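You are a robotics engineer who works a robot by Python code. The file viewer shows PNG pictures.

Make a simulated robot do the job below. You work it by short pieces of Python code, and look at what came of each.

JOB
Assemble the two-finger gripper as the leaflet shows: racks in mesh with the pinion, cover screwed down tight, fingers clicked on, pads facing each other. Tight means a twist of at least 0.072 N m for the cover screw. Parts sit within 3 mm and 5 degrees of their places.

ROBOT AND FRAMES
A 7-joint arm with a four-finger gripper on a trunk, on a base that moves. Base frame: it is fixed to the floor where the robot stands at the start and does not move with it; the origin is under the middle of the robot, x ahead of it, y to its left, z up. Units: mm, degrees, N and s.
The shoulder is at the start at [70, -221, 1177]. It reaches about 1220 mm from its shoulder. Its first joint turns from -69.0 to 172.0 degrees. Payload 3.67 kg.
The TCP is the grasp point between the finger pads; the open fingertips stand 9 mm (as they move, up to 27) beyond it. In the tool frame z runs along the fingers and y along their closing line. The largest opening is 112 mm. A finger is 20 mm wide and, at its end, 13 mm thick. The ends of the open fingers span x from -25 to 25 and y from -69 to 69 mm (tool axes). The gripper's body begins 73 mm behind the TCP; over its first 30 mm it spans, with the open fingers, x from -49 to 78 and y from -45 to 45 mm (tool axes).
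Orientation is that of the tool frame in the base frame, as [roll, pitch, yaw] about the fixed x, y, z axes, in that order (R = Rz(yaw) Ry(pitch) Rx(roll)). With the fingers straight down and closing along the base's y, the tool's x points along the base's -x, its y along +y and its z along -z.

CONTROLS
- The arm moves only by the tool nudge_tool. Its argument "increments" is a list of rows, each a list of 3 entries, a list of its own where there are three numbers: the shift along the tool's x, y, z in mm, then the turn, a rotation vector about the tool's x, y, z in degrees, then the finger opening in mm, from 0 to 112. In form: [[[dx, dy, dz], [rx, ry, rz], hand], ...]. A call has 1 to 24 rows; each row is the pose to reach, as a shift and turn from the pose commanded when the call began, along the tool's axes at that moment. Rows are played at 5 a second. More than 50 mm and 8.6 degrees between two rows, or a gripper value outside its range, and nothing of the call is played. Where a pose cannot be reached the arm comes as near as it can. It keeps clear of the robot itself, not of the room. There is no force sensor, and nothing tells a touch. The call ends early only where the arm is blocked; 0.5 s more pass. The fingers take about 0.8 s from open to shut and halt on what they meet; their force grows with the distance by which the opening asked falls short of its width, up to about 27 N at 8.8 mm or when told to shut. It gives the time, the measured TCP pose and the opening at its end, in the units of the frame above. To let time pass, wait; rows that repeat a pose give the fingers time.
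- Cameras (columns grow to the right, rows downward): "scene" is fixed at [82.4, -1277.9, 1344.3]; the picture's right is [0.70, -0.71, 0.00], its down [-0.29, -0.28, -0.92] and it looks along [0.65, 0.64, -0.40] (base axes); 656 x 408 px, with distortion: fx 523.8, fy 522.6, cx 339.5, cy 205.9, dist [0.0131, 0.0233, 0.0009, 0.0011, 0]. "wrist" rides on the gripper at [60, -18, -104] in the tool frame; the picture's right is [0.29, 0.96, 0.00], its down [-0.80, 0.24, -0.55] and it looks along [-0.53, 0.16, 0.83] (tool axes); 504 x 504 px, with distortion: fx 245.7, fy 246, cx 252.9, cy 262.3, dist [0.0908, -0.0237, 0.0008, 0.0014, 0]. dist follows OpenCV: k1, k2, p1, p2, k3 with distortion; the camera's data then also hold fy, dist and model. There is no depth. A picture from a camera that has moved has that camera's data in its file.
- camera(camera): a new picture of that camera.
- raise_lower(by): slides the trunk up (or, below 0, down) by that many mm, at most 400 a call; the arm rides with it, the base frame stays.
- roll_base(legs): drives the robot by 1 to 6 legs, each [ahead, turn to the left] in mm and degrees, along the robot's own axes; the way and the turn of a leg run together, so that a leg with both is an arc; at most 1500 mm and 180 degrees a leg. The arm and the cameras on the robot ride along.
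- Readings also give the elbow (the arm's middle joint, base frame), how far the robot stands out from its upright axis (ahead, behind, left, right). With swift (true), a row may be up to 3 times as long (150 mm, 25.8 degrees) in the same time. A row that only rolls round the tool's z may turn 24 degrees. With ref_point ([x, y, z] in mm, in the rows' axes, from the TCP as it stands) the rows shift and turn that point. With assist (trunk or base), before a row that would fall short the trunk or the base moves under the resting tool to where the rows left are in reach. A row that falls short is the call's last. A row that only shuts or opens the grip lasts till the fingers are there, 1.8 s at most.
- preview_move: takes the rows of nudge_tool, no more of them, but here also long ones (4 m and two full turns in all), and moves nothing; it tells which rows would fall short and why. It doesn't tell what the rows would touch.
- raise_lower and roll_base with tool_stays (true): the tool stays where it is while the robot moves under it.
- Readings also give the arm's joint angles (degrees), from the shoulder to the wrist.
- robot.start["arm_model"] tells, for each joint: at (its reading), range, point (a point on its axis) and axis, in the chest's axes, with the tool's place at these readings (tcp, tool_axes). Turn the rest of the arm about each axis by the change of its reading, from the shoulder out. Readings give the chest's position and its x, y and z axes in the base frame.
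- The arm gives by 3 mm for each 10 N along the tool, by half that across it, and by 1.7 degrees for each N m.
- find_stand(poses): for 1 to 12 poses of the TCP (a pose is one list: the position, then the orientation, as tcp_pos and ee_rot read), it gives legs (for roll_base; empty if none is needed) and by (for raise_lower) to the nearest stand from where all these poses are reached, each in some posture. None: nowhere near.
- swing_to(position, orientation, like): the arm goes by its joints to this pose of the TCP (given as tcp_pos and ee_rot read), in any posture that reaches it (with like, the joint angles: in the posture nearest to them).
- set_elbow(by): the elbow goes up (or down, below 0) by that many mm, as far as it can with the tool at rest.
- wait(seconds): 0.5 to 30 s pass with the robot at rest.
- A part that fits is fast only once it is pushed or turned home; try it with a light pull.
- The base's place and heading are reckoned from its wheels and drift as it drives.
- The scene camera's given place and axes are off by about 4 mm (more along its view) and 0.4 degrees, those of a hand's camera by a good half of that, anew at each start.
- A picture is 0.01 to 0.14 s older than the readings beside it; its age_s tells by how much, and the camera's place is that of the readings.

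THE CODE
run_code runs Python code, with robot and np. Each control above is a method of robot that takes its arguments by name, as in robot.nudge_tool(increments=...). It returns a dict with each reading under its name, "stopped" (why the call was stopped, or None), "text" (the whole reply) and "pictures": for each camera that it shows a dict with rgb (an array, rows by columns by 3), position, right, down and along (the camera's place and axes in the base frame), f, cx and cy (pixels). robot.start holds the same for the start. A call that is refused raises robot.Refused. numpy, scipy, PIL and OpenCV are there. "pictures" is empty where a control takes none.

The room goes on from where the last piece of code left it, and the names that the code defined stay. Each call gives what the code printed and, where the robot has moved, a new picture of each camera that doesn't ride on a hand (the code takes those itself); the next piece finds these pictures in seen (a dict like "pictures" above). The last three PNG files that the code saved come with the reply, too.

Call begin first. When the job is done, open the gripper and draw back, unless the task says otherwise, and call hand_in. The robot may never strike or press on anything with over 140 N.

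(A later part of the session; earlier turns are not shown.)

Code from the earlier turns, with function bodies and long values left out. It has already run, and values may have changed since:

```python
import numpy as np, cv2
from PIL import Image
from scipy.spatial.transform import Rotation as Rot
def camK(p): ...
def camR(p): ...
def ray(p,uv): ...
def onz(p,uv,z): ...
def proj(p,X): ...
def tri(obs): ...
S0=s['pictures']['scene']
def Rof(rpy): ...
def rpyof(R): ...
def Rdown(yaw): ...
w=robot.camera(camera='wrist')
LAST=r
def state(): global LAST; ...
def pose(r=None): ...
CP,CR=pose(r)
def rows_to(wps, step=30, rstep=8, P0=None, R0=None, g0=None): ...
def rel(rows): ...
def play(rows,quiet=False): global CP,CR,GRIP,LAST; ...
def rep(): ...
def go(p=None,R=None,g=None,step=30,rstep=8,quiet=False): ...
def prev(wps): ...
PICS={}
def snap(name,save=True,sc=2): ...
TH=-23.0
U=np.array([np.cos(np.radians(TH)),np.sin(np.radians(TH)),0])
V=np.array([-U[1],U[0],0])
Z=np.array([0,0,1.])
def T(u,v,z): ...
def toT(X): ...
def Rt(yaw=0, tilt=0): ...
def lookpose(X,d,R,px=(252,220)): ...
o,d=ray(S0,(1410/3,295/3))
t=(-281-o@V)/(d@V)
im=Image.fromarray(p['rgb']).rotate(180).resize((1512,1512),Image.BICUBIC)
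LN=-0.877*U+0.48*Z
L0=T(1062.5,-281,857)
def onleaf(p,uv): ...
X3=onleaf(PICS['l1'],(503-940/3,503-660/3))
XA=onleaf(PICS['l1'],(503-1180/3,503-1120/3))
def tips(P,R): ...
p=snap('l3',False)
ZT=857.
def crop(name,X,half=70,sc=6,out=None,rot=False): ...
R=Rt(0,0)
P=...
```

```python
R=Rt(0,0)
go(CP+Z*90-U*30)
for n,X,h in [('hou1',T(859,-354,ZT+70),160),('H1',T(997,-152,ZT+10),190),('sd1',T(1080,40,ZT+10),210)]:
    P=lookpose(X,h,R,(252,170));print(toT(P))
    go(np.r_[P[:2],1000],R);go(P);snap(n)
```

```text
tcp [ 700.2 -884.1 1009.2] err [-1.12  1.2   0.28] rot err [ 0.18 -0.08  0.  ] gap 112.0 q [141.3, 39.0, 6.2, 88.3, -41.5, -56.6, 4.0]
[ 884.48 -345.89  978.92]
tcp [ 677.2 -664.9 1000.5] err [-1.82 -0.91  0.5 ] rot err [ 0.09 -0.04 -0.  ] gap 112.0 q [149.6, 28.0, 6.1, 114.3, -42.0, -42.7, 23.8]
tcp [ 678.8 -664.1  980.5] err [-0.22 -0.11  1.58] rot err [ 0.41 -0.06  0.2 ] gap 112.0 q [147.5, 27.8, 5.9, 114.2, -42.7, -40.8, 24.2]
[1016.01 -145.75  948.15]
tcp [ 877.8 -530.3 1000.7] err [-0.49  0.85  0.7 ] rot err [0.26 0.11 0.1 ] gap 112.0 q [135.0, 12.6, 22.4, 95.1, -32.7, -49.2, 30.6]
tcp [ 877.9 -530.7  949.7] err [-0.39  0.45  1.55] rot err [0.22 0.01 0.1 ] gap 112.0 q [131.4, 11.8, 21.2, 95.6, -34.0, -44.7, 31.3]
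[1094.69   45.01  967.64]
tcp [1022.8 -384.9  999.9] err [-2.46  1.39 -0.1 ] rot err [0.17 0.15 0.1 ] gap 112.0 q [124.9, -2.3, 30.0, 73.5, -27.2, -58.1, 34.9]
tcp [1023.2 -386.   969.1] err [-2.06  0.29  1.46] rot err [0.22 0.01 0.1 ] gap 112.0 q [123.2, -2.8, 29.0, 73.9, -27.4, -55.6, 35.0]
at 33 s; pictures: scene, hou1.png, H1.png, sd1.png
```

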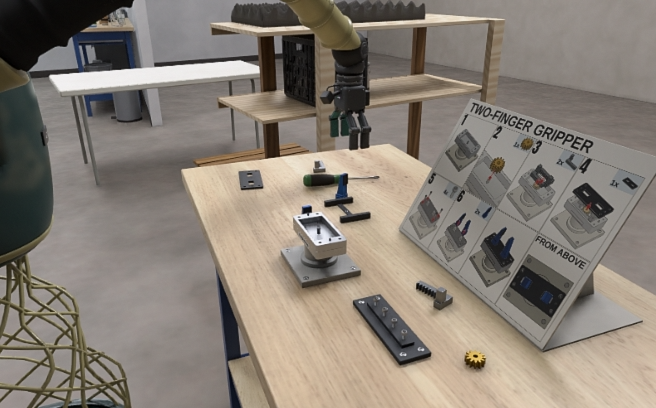

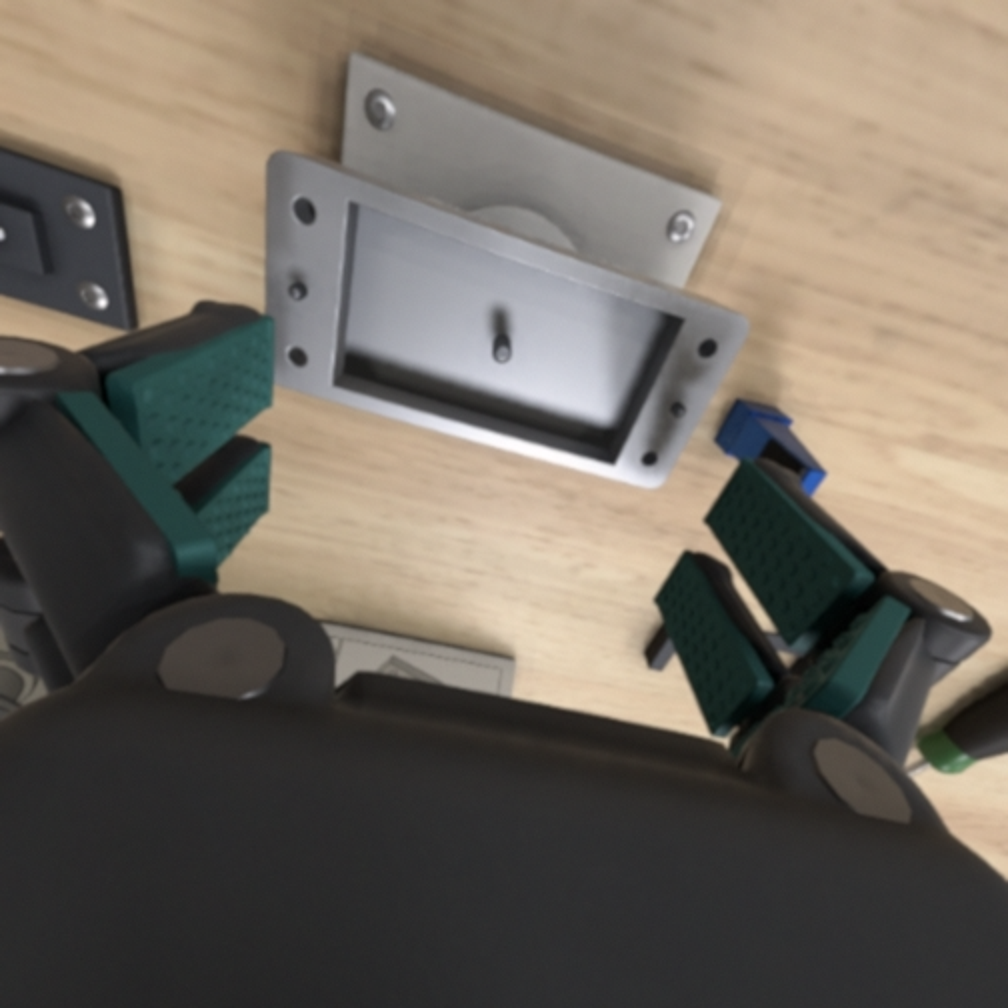

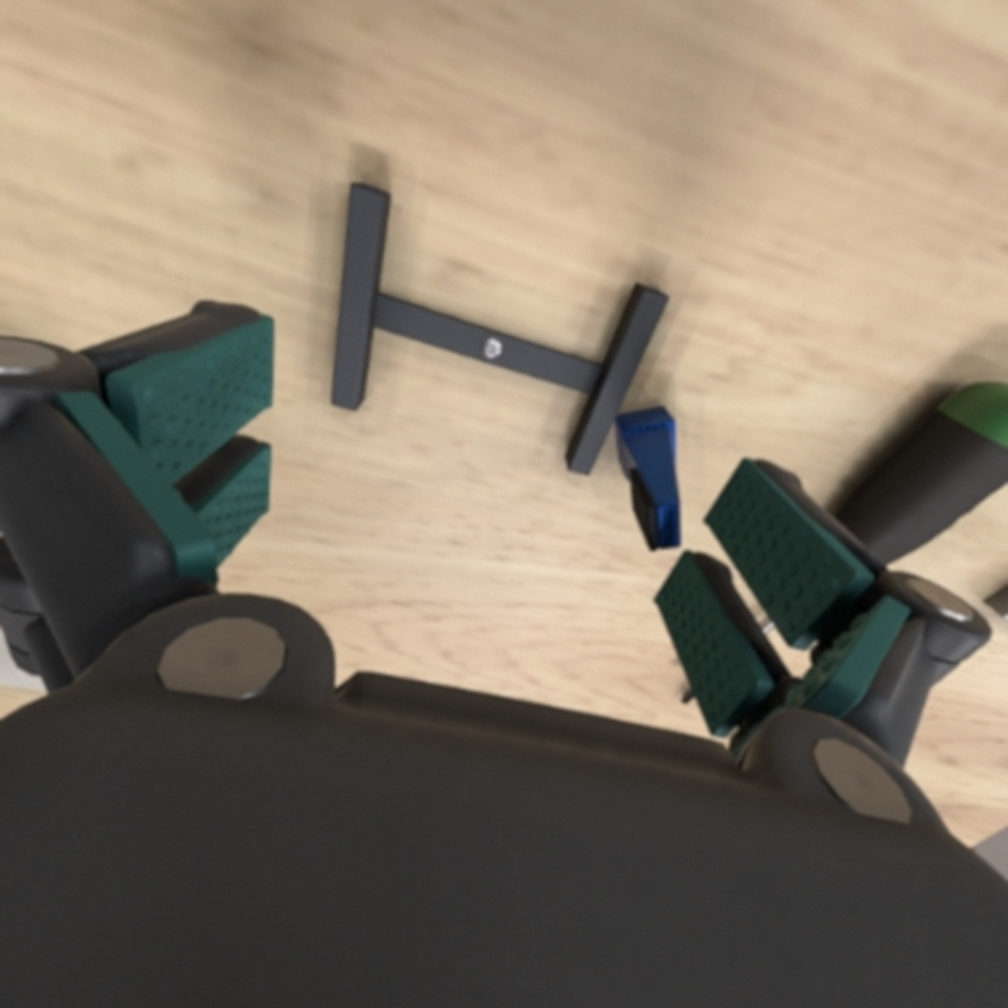

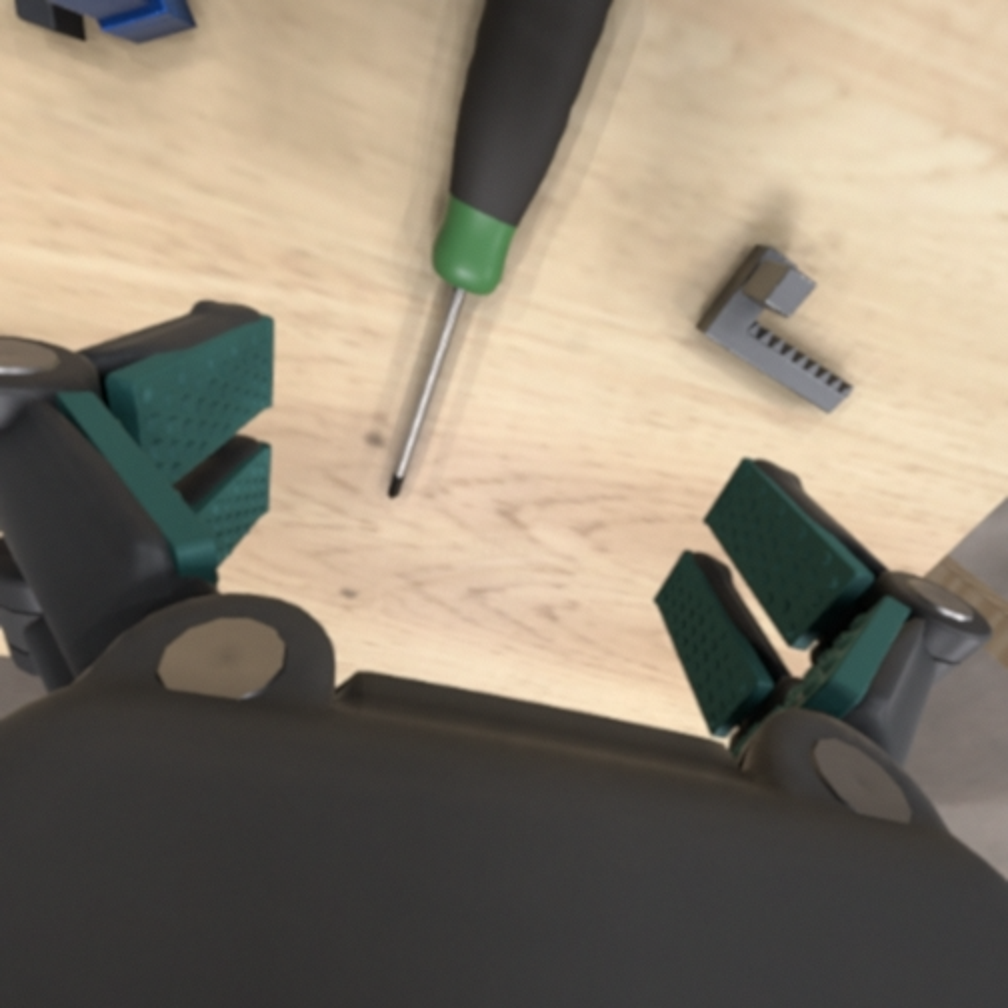

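```python
R=Rt(0,0)
for n,X,h in [('cov1',T(844,131,ZT+3),160)]:
    P=lookpose(X,h,R,(252,170));print(toT(P))
    go(np.r_[P[:2],1000],R);go(P);snap(n)
print(toT(onz(PICS['hou1'],(378,215),ZT+3)))
go(CP+Z*70)
go(g=30);robot.wait(seconds=0.5);snap('g30')
go(g=0);robot.wait(seconds=0.5);snap('g0')
```

```text
[869.48 139.11 911.92]
tcp [ 853.9 -210.7 1000.5] err [-0.82  0.99  0.5 ] rot err [ 0.05 -0.13 -0.1 ] gap 112.0 q [140.8, -8.5, 36.0, 103.1, -24.2, -42.3, 51.6]
tcp [ 853.9 -210.5  911.2] err [-0.82  1.19 -0.72] rot err [ 0.26  0.11 -0.  ] gap 112.0 q [134.5, -12.4, 32.2, 103.0, -25.7, -34.9, 52.6]
[ 879.81 -223.76  860.  ]
tcp [ 852.2 -209.2  984. ] err [-2.52  2.49  2.08] rot err [ 0.28 -0.12  0.2 ] gap 112.0 q [139.8, -9.4, 35.2, 103.3, -24.2, -40.6, 51.6]
tcp [ 853.3 -209.9  984.1] err [-1.42  1.79  2.18] rot err [ 0.32 -0.03 -0.  ] gap 29.7 q [139.7, -9.3, 35.2, 103.2, -24.1, -40.7, 51.5]
tcp [ 853.2 -210.1  984. ] err [-1.52  1.59  2.08] rot err [ 0.32 -0.03 -0.  ] gap 0.0 q [139.6, -9.3, 35.1, 103.2, -24.1, -40.7, 51.4]
at 40 s; pictures: scene, cov1.png, g30.png, g0.png
```

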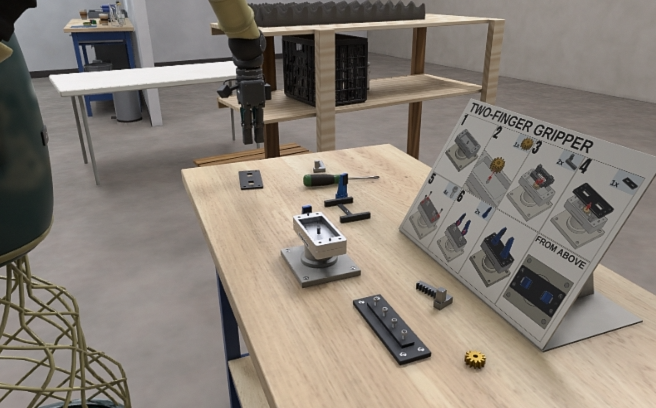

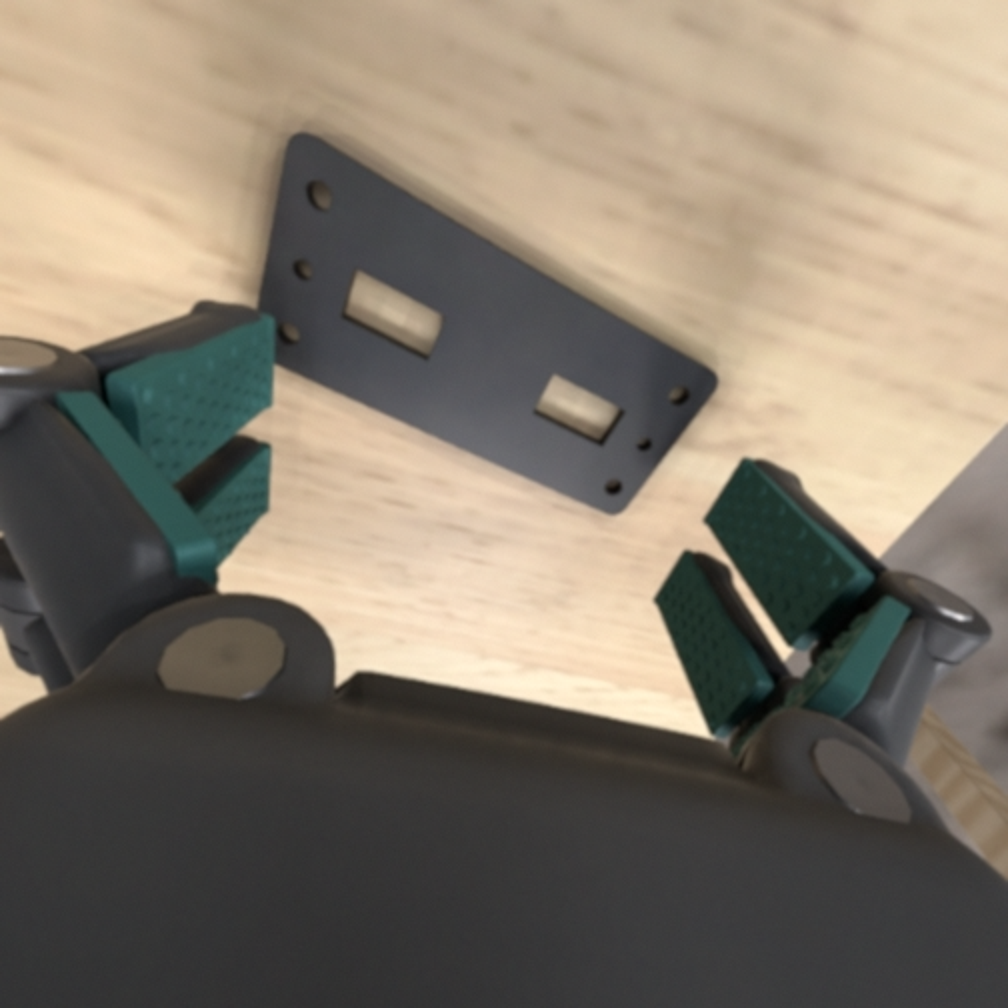

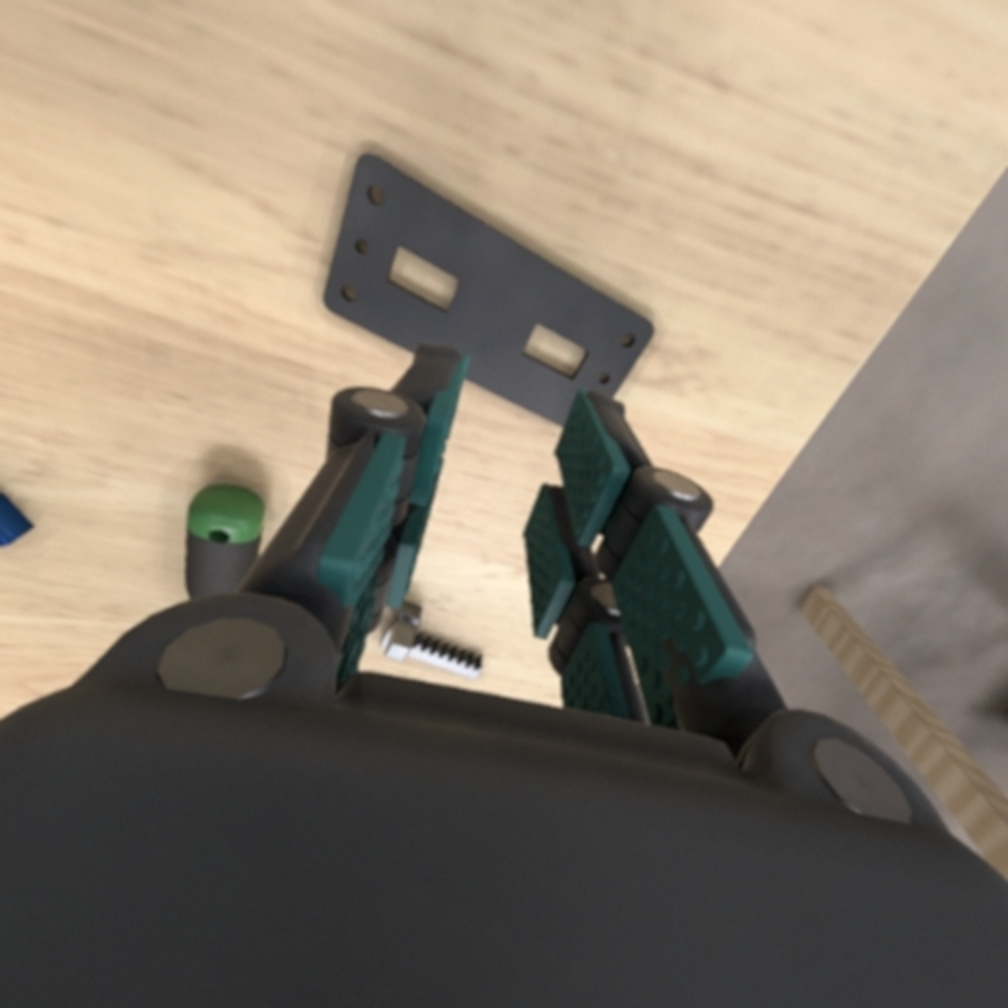

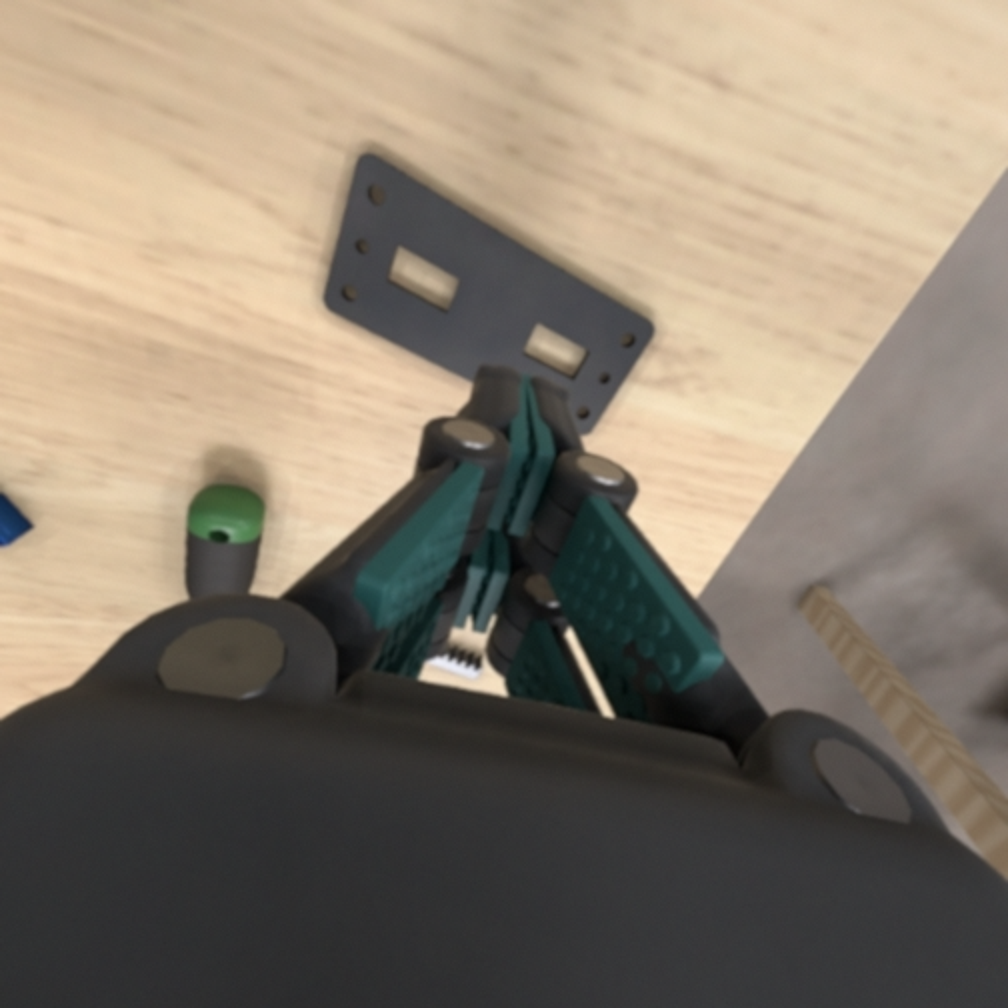

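```python
W1=w['pictures']['wrist']
for a,b in [((297,350),(304,209)),((295,405),(298,356)),((476,403),(708,347)),((463,452),(649,458))]:
    X,e=tri([(W1,(a[0]/2-.25,a[1]/2-.25)),(PICS['hou1'],(b[0]/2-.25,b[1]/2-.25))]);print(toT(X),e)
go(g=112);go(np.r_[CP[:2],1020])
HC=T(861,-354,930)
go(np.r_[HC[:2],1020])
for yaw in [45,90,135,-45,-90,-135]:
    R=Rt(yaw,0);P=lookpose(HC,160,R,(252,170));print(yaw,end=' ');prev([(P,R)])
```

```text
[ 843.2  -411.33  932.97] [0.19, 0.19]
[ 882.5  -413.23  925.75] [0.24, 0.24]
[ 842.91 -298.29  933.77] [0.09, 0.09]
[ 879.7  -298.19  933.04] [0.03, 0.03]
tcp [ 853.  -209.7  984.5] err [-1.72  1.99  2.58] rot err [ 0.32 -0.02  0.1 ] gap 111.6 q [139.5, -9.1, 35.4, 103.2, -24.6, -40.9, 51.8]
tcp [ 853.  -211.9 1020.7] err [-1.72 -0.21  0.7 ] rot err [ 0.28 -0.12  0.1 ] gap 111.6 q [142.1, -7.7, 36.6, 102.8, -23.4, -44.1, 50.9]
tcp [ 654.3 -662.1 1024.1] err [0.06 0.18 4.1 ] rot err [-0.04 -0.09  0.1 ] gap 111.6 q [153.7, 29.1, 4.7, 116.9, -42.4, -44.1, 23.7]
45 every row is in reach
90 every row is in reach
135 every row is in reach
-45 every row is in reach
-90 every row is in reach
-135 every row is in reach
at 46 s; pictures: scene
```

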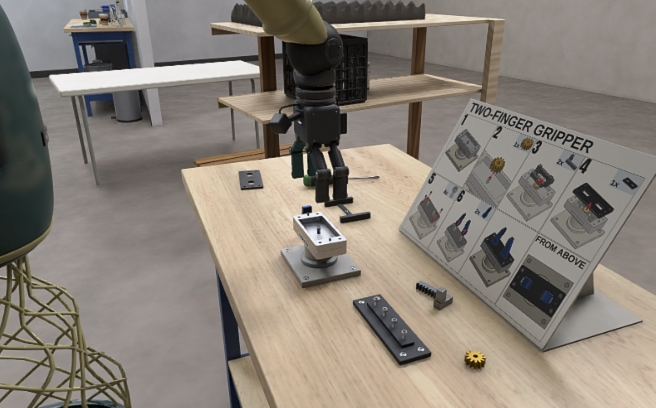

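```python
def wt(s=0.5):
    global LAST
    LAST=robot.wait(seconds=s)
HC=T(861,-355,933)
views=[(0,0,160),(0,20,170),(0,-20,190),(45,0,155),(90,0,155),(90,20,170),(135,0,160),(170,0,160),(90,-15,200),(20,0,230),(-45,0,155),(-90,0,155),(-90,20,170),(-125,0,165),(-45,-15,200),(0,0,150)]
for i,(yaw,tilt,d) in enumerate(views):
    R=Rt(yaw,tilt);P=lookpose(HC,d,R,(252,170))
    tz=min((P+R@np.array([x,y,10]))[2] for x in(-25,25) for y in(-69,69))
    if tz<955: P[2]+=955-tz
    if i and abs(yaw-views[i-1][0])>60:
        go(None,Rt((yaw+views[i-1][0])/2,0),quiet=True)
    go(P,R,quiet=True);wt();rep();snap('c%d'%i,False)
def sheet(names,out,cols=4,box=(60,0,444,320),sc=1):
    w_,h_=int((box[2]-box[0])*sc),int((box[3]-box[1])*sc)
    im=Image.new('RGB',(cols*w_,h_*((len(names)+cols-1)//cols)))
    for i,n in enumerate(names): im.paste(Image.fromarray(PICS[n]['rgb']).crop(box).resize((w_,h_),Image.BICUBIC),((i%cols)*w_,(i//cols)*h_))
    im.save(out)
sheet(['c%d'%i for i in range(16)],'sheet.png')
```

```text
tcp [ 680.3 -666.9  986.6] err [-0.17 -1.21  1.68] rot err [-0.04 -0.09  0.1 ] gap 111.6 q [148.0, 28.2, 6.3, 113.9, -43.2, -41.9, 24.5]
tcp [ 656.3 -655.9 1001.6] err [-1.23  0.73  2.68] rot err [-0.05  0.13 -0.23] gap 111.6 q [156.1, 18.2, -5.7, 127.5, -54.3, -11.0, 36.6]
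tcp [ 697.3 -675.4 1004.2] err [-0.98 -0.13  1.44] rot err [ 0.05 -0.13 -0.03] gap 111.6 q [140.0, 27.1, 11.7, 99.7, -32.0, -67.2, 15.7]
tcp [ 674.8 -645.6  981. ] err [-0.52 -0.15  0.95] rot err [ 0.28  0.11 -0.1 ] gap 111.6 q [146.3, 35.9, 13.9, 116.2, -55.1, -47.6, -9.5]
tcp [ 655.1 -636.1  980. ] err [-1.38 -0.64 -0.05] rot err [ 0.01 -0.22 -0.1 ] gap 111.6 q [145.4, 43.3, 19.2, 119.3, -64.0, -53.0, -47.4]
tcp [ 643.4 -659.4  998.4] err [-3.88  0.11 -0.52] rot err [ 0.18 -0.08  0.1 ] gap 111.6 q [146.4, 59.7, 22.5, 115.4, -53.0, -56.3, -63.4]
tcp [ 634.8 -641.4  986.4] err [-1.98  1.21  1.48] rot err [ 0.13 -0.06  0.1 ] gap 111.6 q [144.6, 51.7, 24.5, 121.0, -70.0, -60.9, -89.8]
tcp [ 625.3 -655.9  985.3] err [-2.76  0.22  0.38] rot err [ 0.28  0.06 -0.1 ] gap 111.6 q [143.4, 56.2, 27.1, 120.9, -72.6, -64.8, -125.1]
tcp [ 663.8 -623.  1016.4] err [-0.41  1.36 -0.04] rot err [ 0.05 -0.13 -0.07] gap 111.6 q [146.1, 34.6, 22.0, 119.8, -68.7, -61.8, -38.1]
tcp [ 664.3 -660.1 1053.1] err [-0.11 -0.13 -0.03] rot err [ 0.19 -0.11  0.2 ] gap 111.6 q [153.7, 37.3, 13.1, 115.3, -50.7, -54.1, 10.8]
tcp [ 670.7 -684.3  981.9] err [-0.9   0.37  1.85] rot err [0.15 0.17 0.2 ] gap 111.6 q [148.3, 25.3, 1.6, 113.4, -36.6, -39.0, 62.1]
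tcp [ 650.1 -691.1  980.2] err [-1.11 -0.16  0.15] rot err [0.13 0.05 0.2 ] gap 111.6 q [149.2, 16.8, -7.0, 115.1, -19.4, -33.4, 91.1]
tcp [ 659.6 -665.8  999.2] err [-0.81  1.09  0.28] rot err [-0.09  0.04  0.1 ] gap 111.6 q [147.9, -4.9, -9.9, 118.0, -21.3, -30.3, 102.3]
tcp [ 636.  -684.3  990.3] err [-1.28 -1.56  0.51] rot err [-0.41  0.1   0.  ] gap 111.6 q [150.4, 9.8, -12.1, 117.5, -5.0, -31.5, 113.6]
tcp [ 672.9 -698.6 1018. ] err [-1.08 -0.61  1.56] rot err [0.02 0.22 0.25] gap 111.6 q [146.7, 34.3, 7.2, 104.0, -28.6, -58.6, 53.3]
tcp [ 682.9 -666.1  975.8] err [ 0.2  -0.13  0.63] rot err [-0.05  0.13  0.1 ] gap 111.6 q [145.9, 33.4, 10.9, 113.7, -51.2, -45.5, 30.7]
at 87 s; pictures: scene, sheet.png
```

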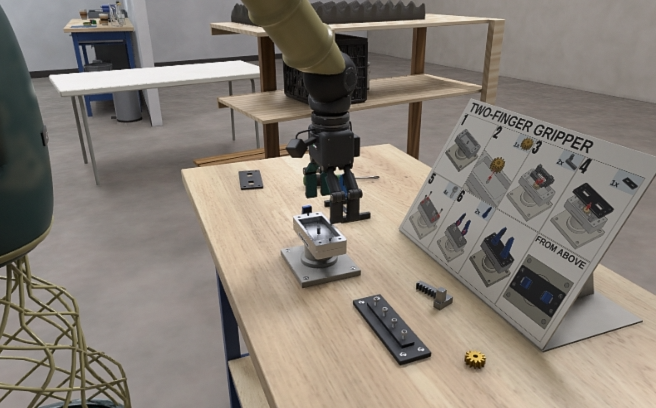

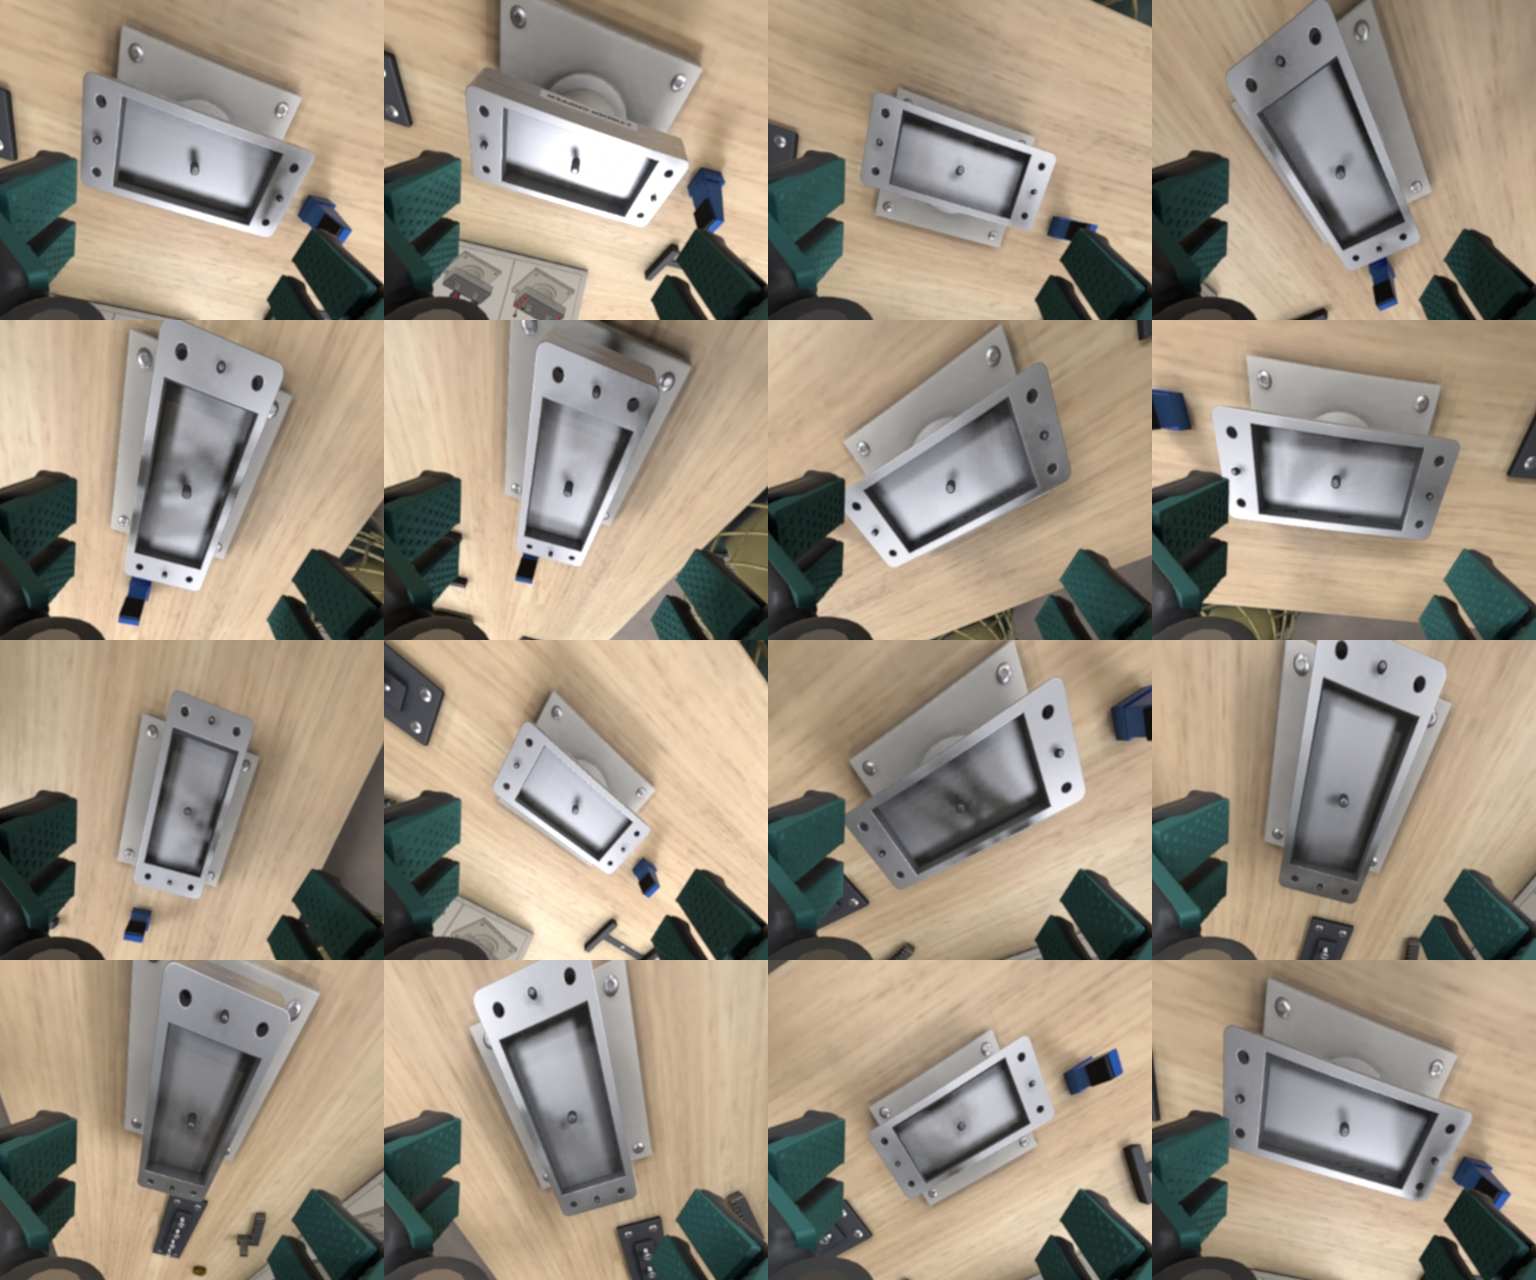

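```python
from scipy.optimize import least_squares
from scipy import ndimage as ndi
def ortho(p,C,size,res=0.2,e1=None,e2=None,interp=cv2.INTER_CUBIC):
    # image x along e1 (default -V), image y along e2 (default -U): as seen by the robot from above
    e1=-V if e1 is None else e1; e2=-U if e2 is None else e2
    nx,ny=int(round(size[0]/res))+1,int(round(size[1]/res))+1
    xs=(np.arange(nx)-(nx-1)/2)*res; ys=(np.arange(ny)-(ny-1)/2)*res
    X=np.array(C)[None,None]+xs[None,:,None]*e1+ys[:,None,None]*e2
    uv=fproj(p,X.reshape(-1,3)).reshape(ny,nx,2).astype(np.float32)
    return cv2.remap(p['rgb'],uv[...,0],uv[...,1],interp),X
def fproj(p,X):
    K,D=camK(p);Xc=(np.atleast_2d(X)-np.array(p['position']))@camR(p)
    return cproj(Xc,K,D)
def cproj(Xc,K,D):
    x=Xc[:,0]/Xc[:,2];y=Xc[:,1]/Xc[:,2];r2=x*x+y*y;f=1+D[0]*r2+D[1]*r2*r2+D[4]*r2**3
    xd=x*f+2*D[2]*x*y+D[3]*(r2+2*x*x);yd=y*f+D[2]*(r2+2*y*y)+2*D[3]*x*y
    return np.stack([K[0,0]*xd+K[0,2],K[1,1]*yd+K[1,2]],-1)
def blob(p,C,rad=3.0,search=5):
    res=0.2;C=np.array(C,float)
    im,X=ortho(p,C,(2*(search+rad+3),)*2,res);g=im.astype(float).mean(2)
    lg=np.log(g+10)
    sc=ndi.gaussian_laplace(lg,rad/res/1.41)
    d=np.linalg.norm(X-C,axis=2);sc[d>search]=-1e9
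    i=np.unravel_index(sc.argmax(),sc.shape);c=X[i]
    for it in range(3):
        d=np.linalg.norm(X-c,axis=2)
        bg=np.median(g[(d>rad+1.2)&(d<rad+2.2)]);fg=np.percentile(g[d<rad*.7],60)
        wgt=np.clip(((bg-g)/(bg-fg+1e-6)-0.25)/0.5,0,1)*(d<rad+1.3)
        c=(X*wgt[...,None]).sum((0,1))/wgt.sum()
    return fproj(p,c)[0],c,np.sqrt(wgt.sum()/np.pi)*res,fg/bg
H0=np.array([T(843,-411.5,933),T(880,-411.5,933),T(843,-298.3,933),T(880,-298.3,933)])
obs={}
for i in range(16):
    n='c%d'%i;row=[]
    for j in range(4):
        uv,c,r_,ct=blob(PICS[n],H0[j]);obs[n,j]=uv;row.append(np.r_[toT(c)[:2],r_])
    print(n,np.array(row).round(1).ravel())
p=PICS['c0'];P,R=p['tcp'];print(R.T@(p['position']-P),R.T@camR(p))
p=PICS['c5'];P,R=p['tcp'];print(R.T@(p['position']-P),R.T@camR(p))
p=PICS['c9'];P,R=p['tcp'];print(R.T@(p['position']-P),R.T@camR(p))
```

```text
c0 [ 844.1 -410.7    2.6  880.5 -410.8    2.5  844.2 -297.7    2.6  880.  -298.1    2.8]
c1 [ 844.9 -411.6    2.6  881.5 -411.8    2.5  845.  -297.9    2.6  881.4 -298.1    2.5]
c2 [ 840.8 -411.8    2.6  877.5 -411.7    2.6  840.8 -298.     2.6  877.4 -298.1    2.6]
c3 [ 843.5 -410.     2.7  880.1 -409.9    2.7  843.5 -296.5    2.6  880.1 -296.4    2.6]
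c4 [ 844.3 -407.4    2.7  880.7 -407.4    2.6  844.4 -294.5    2.6  880.8 -294.5    2.5]
c5 [ 845.  -406.9    2.9  882.  -406.8    2.7  845.7 -293.3    2.6  882.1 -293.4    2.6]
c6 [ 843.6 -407.1    2.6  879.9 -407.3    2.6  843.6 -294.3    2.6  879.9 -294.3    2.5]
c7 [ 842.9 -405.3    2.6  879.2 -405.3    2.6  842.7 -292.1    2.6  879.1 -292.1    2.6]
c8 [ 845.7 -409.5    2.5  882.  -409.5    2.5  845.9 -296.9    2.6  882.1 -296.9    2.6]
c9 [ 845.5 -411.     2.5  882.  -411.1    2.6  845.6 -297.8    2.6  882.  -298.     2.6]
c10 [ 840.6 -410.1    2.5  876.9 -410.2    2.5  840.8 -297.     2.6  877.2 -297.1    2.6]
c11 [ 839.6 -409.6    2.5  875.9 -409.9    2.6  839.4 -294.8    3.3  876.4 -296.2    2.7]
c12 [ 839.7 -409.3    2.5  875.9 -409.2    2.4  839.9 -296.3    2.6  876.4 -296.3    2.6]
c13 [ 840.8 -408.7    2.5  877.3 -408.8    2.5  840.9 -295.2    2.7  877.5 -295.2    2.7]
c14 [ 840.6 -409.9    2.5  876.8 -409.8    2.6  840.7 -296.8    2.6  877.  -296.9    2.5]
c15 [ 842.5 -411.1    2.7  879.2 -411.2    2.6  842.5 -297.5    2.6  879.2 -297.1    2.9]
[  60.29  -17.73 -103.51] [[ 0.29 -0.8  -0.53]
 [ 0.96  0.24  0.16]
 [-0.   -0.55  0.83]]
[  59.98  -19.77 -104.22] [[ 0.29 -0.8  -0.53]
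 [ 0.96  0.24  0.16]
 [-0.   -0.55  0.83]]
[  60.38  -18.32 -104.07] [[ 0.29 -0.8  -0.53]
 [ 0.96  0.24  0.16]
 [ 0.   -0.56  0.83]]
at 87 s; pictures: none, as the robot has not moved
```

```python
KW,DW=camK(PICS['c0'])
names=['c%d'%i for i in range(16)]
CAMR=np.mean([PICS[n]['tcp'][1].T@camR(PICS[n]) for n in names],0);u_,_,v_=np.linalg.svd(CAMR);CAMR=u_@v_
CAMT=np.mean([PICS[n]['tcp'][1].T@(PICS[n]['position']-PICS[n]['tcp'][0]) for n in names],0)
print(CAMT,CAMR.round(4).tolist())
def srcpose(p,src):
    if src=='cam':
        R=camR(p)@CAMR.T; return np.array(p['position'])-R@CAMT,R
    if src=='avg':
        a=srcpose(p,'cam');b=p['tcp'];return (a[0]+b[0])/2,Rot.from_matrix([a[1],b[1]]).mean().as_matrix()
    return p[src]
rv=lambda a:Rot.from_rotvec(np.radians(a)).as_matrix()
bad={('c11',2),('c15',3),('c0',3),('c5',0)}
def calib(src):
    def unpack(x): return CAMT+x[:3],CAMR@rv(x[3:6]),H0+x[6:18].reshape(4,3),x[18:].reshape(-1,6)
    def f(x):
        t,Rc,H,E=unpack(x);out=[x[:3]/3,x[3:6]/0.4]
        for i,n in enumerate(names):
            P,R=srcpose(PICS[n],src);P=P+E[i,:3];R=rv(E[i,3:])@R
            uv=cproj((H-(P+R@t))@(R@Rc),KW,DW)
            for j in range(4): out.append((uv[j]-obs[n,j])/(0.15 if (n,j) not in bad else 2))
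            out+= [E[i,:3]/0.7,E[i,3:]/0.12]
        return np.concatenate(out)
    s_=least_squares(f,np.zeros(18+6*len(names)));t,Rc,H,E=unpack(s_.x)
    print(src,'cost',round(s_.cost,1),'dt',s_.x[:3],'dr',s_.x[3:6],'std',E.std(0));print(toT(H).ravel())
    return t,Rc,H,E
res={k:calib(k) for k in ['cam','tcp','cmd','avg']}
for k in res: print(k);print(res[k][3][:,:3].T)
```

```text
[  60.76  -18.13 -103.9 ] [[0.2881, -0.7975, -0.5301], [0.9576, 0.2395, 0.1601], [-0.0007, -0.5538, 0.8327]]
cam cost 29.8 dt [ 0.42  1.96 -1.76] dr [-0.18  0.11  0.12] std [0.63 0.58 0.49 0.02 0.03 0.05]
[ 842.68 -408.03  936.72  878.68 -408.07  936.83  842.88 -296.06  936.73  878.93 -296.13  936.71]
tcp cost 29.1 dt [ 0.82  1.87 -2.18] dr [-0.22  0.06  0.18] std [0.62 0.48 0.54 0.03 0.03 0.05]
[ 842.65 -408.56  935.84  878.94 -408.66  935.95  843.   -295.7   935.87  879.32 -295.82  935.85]
cmd cost 40.5 dt [ 0.35  2.28 -4.24] dr [-0.27 -0.03  0.26] std [0.53 0.68 0.65 0.04 0.03 0.09]
[ 843.79 -407.93  937.24  880.06 -408.14  937.36  844.48 -295.25  937.34  880.76 -295.47  937.36]
avg cost 19.7 dt [ 0.62  1.91 -1.97] dr [-0.2   0.09  0.15] std [0.45 0.31 0.34 0.02 0.03 0.04]
[ 842.67 -408.3   936.28  878.81 -408.36  936.39  842.94 -295.88  936.3   879.13 -295.98  936.28]
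cam
[[-1.13 -0.17  0.67  0.95  0.31 -0.45  0.75 -0.48 -0.33 -1.29  0.36  0.66 -0.01 -0.18 -0.17  0.51]
 [ 0.14  0.38  0.07 -0.54 -0.92  0.38  0.44 -0.61  0.69  0.67 -0.56  0.1  -0.88  1.07  0.01 -0.43]
 [ 0.37 -0.21 -0.85 -0.35  0.5  -0.17  0.53  0.22  0.85 -0.69  0.3  -0.42  0.58 -0.48  0.19 -0.36]]
tcp
[[-0.4   0.17  0.55 -0.74  0.8   1.16 -0.02  0.13  0.15 -0.64  0.22  0.01 -0.   -1.21  0.69 -0.86]
 [ 0.08  0.85  0.09  0.34  0.51 -0.26 -0.95  0.3  -0.68  0.16  0.39 -0.73 -0.17  0.17 -0.45  0.35]
 [-0.07 -0.53 -0.48  0.18  0.13  0.01 -0.94  0.1  -0.17 -0.05 -0.84  0.26  1.09  0.76 -0.22  0.75]]
cmd
[[ 0.24  0.28 -0.21 -0.4   1.02 -0.9  -0.08 -0.59  1.01  0.11  0.09  0.2   0.17 -0.89 -0.   -0.04]
 [-1.19  0.99  0.28 -0.11 -0.76  0.01 -0.11  0.68 -0.52  0.25  1.25 -0.15  0.62 -1.23 -0.1   0.08]
 [ 0.68  1.12  0.28  0.33 -0.72 -1.03 -0.33 -0.4  -0.91 -0.84  0.19 -0.46  0.47  0.34  0.66  0.61]]
avg
[[-0.76 -0.    0.61  0.11  0.55  0.36  0.36 -0.17 -0.09 -0.96  0.29  0.34 -0.01 -0.69  0.26 -0.18]
 [ 0.11  0.62  0.08 -0.1  -0.21  0.06 -0.25 -0.15  0.    0.42 -0.09 -0.31 -0.53  0.62 -0.22 -0.04]
 [ 0.15 -0.37 -0.67 -0.09  0.31 -0.08 -0.2   0.16  0.34 -0.37 -0.27 -0.08  0.84  0.14 -0.01  0.2 ]]
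at 87 s; pictures: none, as the robot has not moved
```

```python
CAMT0,CAMR0=CAMT.copy(),CAMR.copy()
def srcpose(p,src='avg'):
    if src=='cam':
        q=p.get('raw',p)
        R=camR(q)@CAMR0.T; return np.array(q['position'])-R@CAMT0,R
    if src=='avg':
        a=srcpose(p,'cam');b=p['tcp'];return (a[0]+b[0])/2,Rot.from_matrix([a[1],b[1]]).mean().as_matrix()
    return p[src]
HL=np.array([[-18,-56,0],[18,-56,0],[-18,56,0],[18,56,0.]])
def Rz(a): return rv([0,0,a])
def calib2():
    def unpack(x): return CAMT0+x[:3],CAMR0@rv(x[3:6]),T(861,-352,936.5)+x[6:9],Rz(TH+x[9]),x[10:].reshape(-1,6)
    def f(x):
        t,Rc,O,RH,E=unpack(x);out=[x[:3]/3,x[3:6]/0.4];H=O+HL@RH.T
        for i,n in enumerate(names):
            P,R=srcpose(PICS[n]);P=P+E[i,:3];R=rv(E[i,3:])@R
            uv=cproj((H-(P+R@t))@(R@Rc),KW,DW)
            for j in range(4): out.append((uv[j]-obs[n,j])/(0.12 if (n,j) not in bad else 2))
            out+= [E[i,:3]/0.45,E[i,3:]/0.08]
        return np.concatenate(out)
    s_=least_squares(f,np.zeros(10+6*len(names)))
    print(s_.cost,s_.x[:10],np.sqrt(np.diag(np.linalg.inv(s_.jac.T@s_.jac)))[:10])
    return unpack(s_.x)
CAMT,CAMR,HO,RH,E=calib2();print(CAMT,toT(HO))
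def setpose(p,P,R):
    if 'raw' not in p: p['raw']={k:p[k] for k in('position','right','down','along')}
    p['P'],p['R']=P,R;Rc=R@CAMR
    p['position']=P+R@CAMT;p['right'],p['down'],p['along']=Rc.T
for n,p in PICS.items(): setpose(p,*srcpose(p))
for i,n in enumerate(names):
    p=PICS[n];setpose(p,p['P']+E[i,:3],rv(E[i,3:])@p['R'])
def H(a,b,z=0): return HO+RH@np.array([a,b,z],float)
def toH(X): return (np.array(X)-HO)@RH
A_,B_=RH[:,0],RH[:,1]
def grid(im,X,fr=toH,st=10,col=(255,0,0)):
    im=im.copy();L=fr(X.reshape(-1,3)).reshape(X.shape)
    cy,cx=im.shape[0]//2,im.shape[1]//2
    ax=np.abs(L[cy,-1]-L[cy,0]).argmax();ay=np.abs(L[-1,cx]-L[0,cx]).argmax()
    row=L[cy,:,ax];colm=L[:,cx,ay]
    for k in range(int(np.ceil(row.min()/st)),int(np.floor(row.max()/st))+1):
        x=np.abs(row-k*st).argmin();im[::6,x]=col;cv2.putText(im,str(k*st),(x+2,12),0,0.42,col,1)
    for k in range(int(np.ceil(colm.min()/st)),int(np.floor(colm.max()/st))+1):
        y=np.abs(colm-k*st).argmin();im[y,::6]=col;cv2.putText(im,str(k*st),(2,y-2),0,0.42,col,1)
    return im
ims=[]
for n in names:
    im,X=ortho(PICS[n],HO,(150,74),0.1,-B_,-A_);ims.append(im)
Image.fromarray(grid(np.median(ims,0).astype(np.uint8),X)).save('o.png')
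```

```text
38.55108558753502 [ 0.5   1.89 -1.47 -0.21  0.11  0.14 -0.17 -0.08 -0.06 -0.13] [0.23 0.31 0.6  0.07 0.16 0.21 0.12 0.12 0.59 0.26]
[  61.26  -16.24 -105.38] [ 860.88 -352.14  936.44]
at 87 s; pictures: o.png
```

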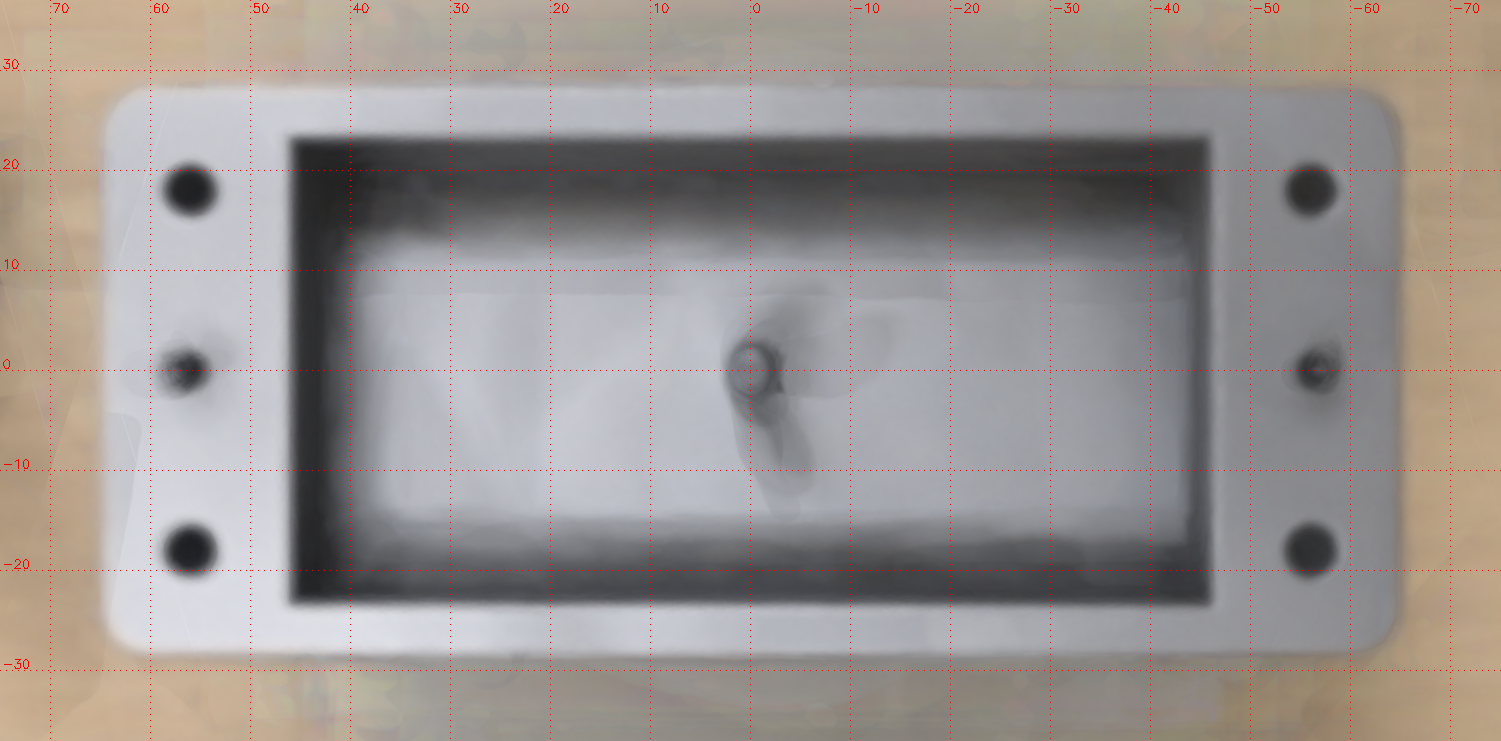

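```python
def hstack(ims):
    h=max(i.shape[0] for i in ims);return np.hstack([np.pad(i,((0,h-i.shape[0]),(0,4),(0,0))) for i in ims])
def vstack(ims):
    w_=max(i.shape[1] for i in ims);return np.vstack([np.pad(i,((0,4),(0,w_-i.shape[1]),(0,0))) for i in ims])
def save(im,n): Image.fromarray(im).save(n)
def og(n,C,size,res,e1,e2,fr=None,st=5):
    im,X=ortho(PICS[n],C,size,res,e1,e2);return grid(im,X,fr or toH,st)
save(vstack([og('c1',H(23.3,0,-7),(130,30),0.1,-B_,-Z),og('c1',H(0,0,-5),(130,36),0.1,-B_,-Z),og('c1',H(-28.3,0,-12),(130,36),0.1,-B_,-Z)]),'o.png')
# bench height by texture agreement
def hp(im,s1=2,s2=15):
    g=np.log(im.astype(np.float32).mean(2)+5);return cv2.GaussianBlur(g,(0,0),s1)-cv2.GaussianBlur(g,(0,0),s2)
for n1,n2,c in [('c4','c8',(760,-330)),('c2','c9',(770,-350)),('c0','c9',(770,-350)),('c7','c14',(980,-380)),('c0','c4',(960,-340)),('c5','c11',(960,-340))]:
    sc=[]
    zs=np.arange(852,868,0.5)
    for z in zs:
        a=hp(ortho(PICS[n1],T(*c,z),(50,50),0.25)[0]);b=hp(ortho(PICS[n2],T(*c,z),(50,50),0.25)[0]);sc.append(np.corrcoef(a.ravel(),b.ravel())[0,1])
    print(n1,n2,zs[np.argmax(sc)],round(max(sc),2))
```

```text
c4 c8 859.5 0.97
c2 c9 860.0 0.9
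c0 c9 867.5 -0.04
numpy/lib/_function_base_impl.py:3065: RuntimeWarning: invalid value encountered in divide
  c /= stddev[:, None]
numpy/lib/_function_base_impl.py:3066: RuntimeWarning: invalid value encountered in divide
  c /= stddev[None, :]
c7 c14 852.0 nan
c0 c4 858.0 0.14
c5 c11 861.0 0.93
at 87 s; pictures: o.png
```

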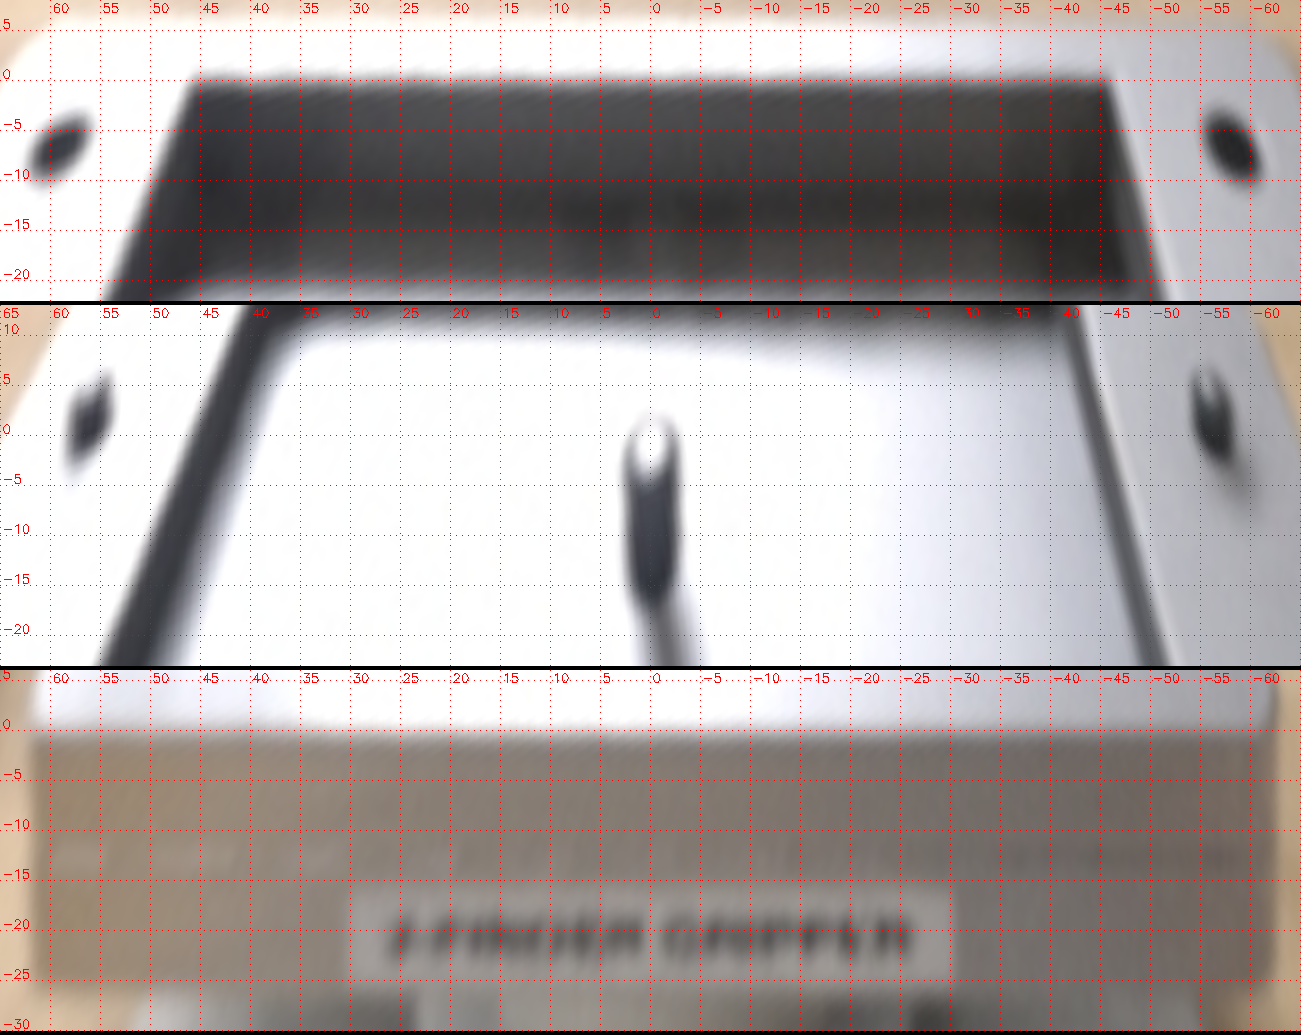

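```python
ZT=860.
def snap(name,save=False,sc=2):
    r=robot.camera(camera='wrist'); p=dict(r['pictures']['wrist']); p['tcp']=pose(LAST); p['gap']=LAST['finger_gap'];p['cmd']=(CP.copy(),CR.copy())
    setpose(p,*srcpose(p));PICS[name]=p
    if save: Image.fromarray(p['rgb']).resize((504*sc,504*sc),Image.BICUBIC).save(name+'.png')
    return p
def lowz(P,R):
    pts=[[x,y,10] for x in(-25,25) for y in(-69,69)]+[[85,y,-90] for y in(-45,45)]+[[-49,y,-73] for y in(-45,45)]
    return min((P+R@np.array(q))[2] for q in pts)
def view(name,X,yaw,tilt,d,zmin,px=(252,170),zsafe=None):
    R=Rt(yaw,tilt);P=lookpose(X,d,R,px);lz=lowz(P,R)
    if lz<zmin:P[2]+=zmin-lz
    wps=[(P,R,None)]
    if zsafe: wps=[(np.r_[CP[:2],max(zsafe,CP[2])],None,None),(np.r_[P[:2],max(zsafe,P[2])],R,None),(P,R,None)]
    play(rows_to(wps),True);wt();snap(name);print(name,toT(P),LAST['joint angles'])
for uv in [(350,300),(457,335),(556,367),(649,394)]: print(toT(onz(PICS['scr1'],np.array(uv)/2-.25,ZT+25)))
print(toT(onz(PICS['pin1'],(243.5,172),ZT+10)),toT(onz(PICS['rackB1'],(245,172),ZT+28)))
SC=T(890,-576,ZT+22)
view('s0',SC,0,0,150,905,zsafe=1010)
view('s1',SC,0,45,150,905)
view('s2',SC,0,25,150,905)
view('s3',SC,0,-12,150,905)
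view('s4',SC,50,10,150,905,zsafe=960)
sheet(['s0','s1','s2','s3'],'sheet.png',2,sc=2)
```

```text
[ 889.54 -616.1   885.  ]
[ 889.63 -586.18  885.  ]
[ 889.94 -555.89  885.  ]
[ 889.7  -525.77  885.  ]
[ 962.22 -684.62  870.  ] [ 992.52 -551.91  888.  ]
s0 [ 918.28 -569.66  922.62] [142.4, 48.5, 4.3, 97.6, -55.2, -51.2, 10.7]
s1 [ 881.27 -569.66  930.72] [169.6, 64.3, -19.9, 120.3, -142.7, -19.1, 78.6]
s2 [ 898.46 -569.66  930.76] [145.4, 23.7, -25.2, 112.3, -118.3, 12.0, 85.9]
s3 [ 926.1  -569.66  919.98] [119.1, -1.9, -44.5, 89.3, -140.9, 59.0, 125.2]
s4 [ 898.51 -556.    926.91] [134.5, 10.9, -33.0, 102.1, -137.5, 40.3, 64.3]
at 103 s; pictures: scene, sheet.png
```

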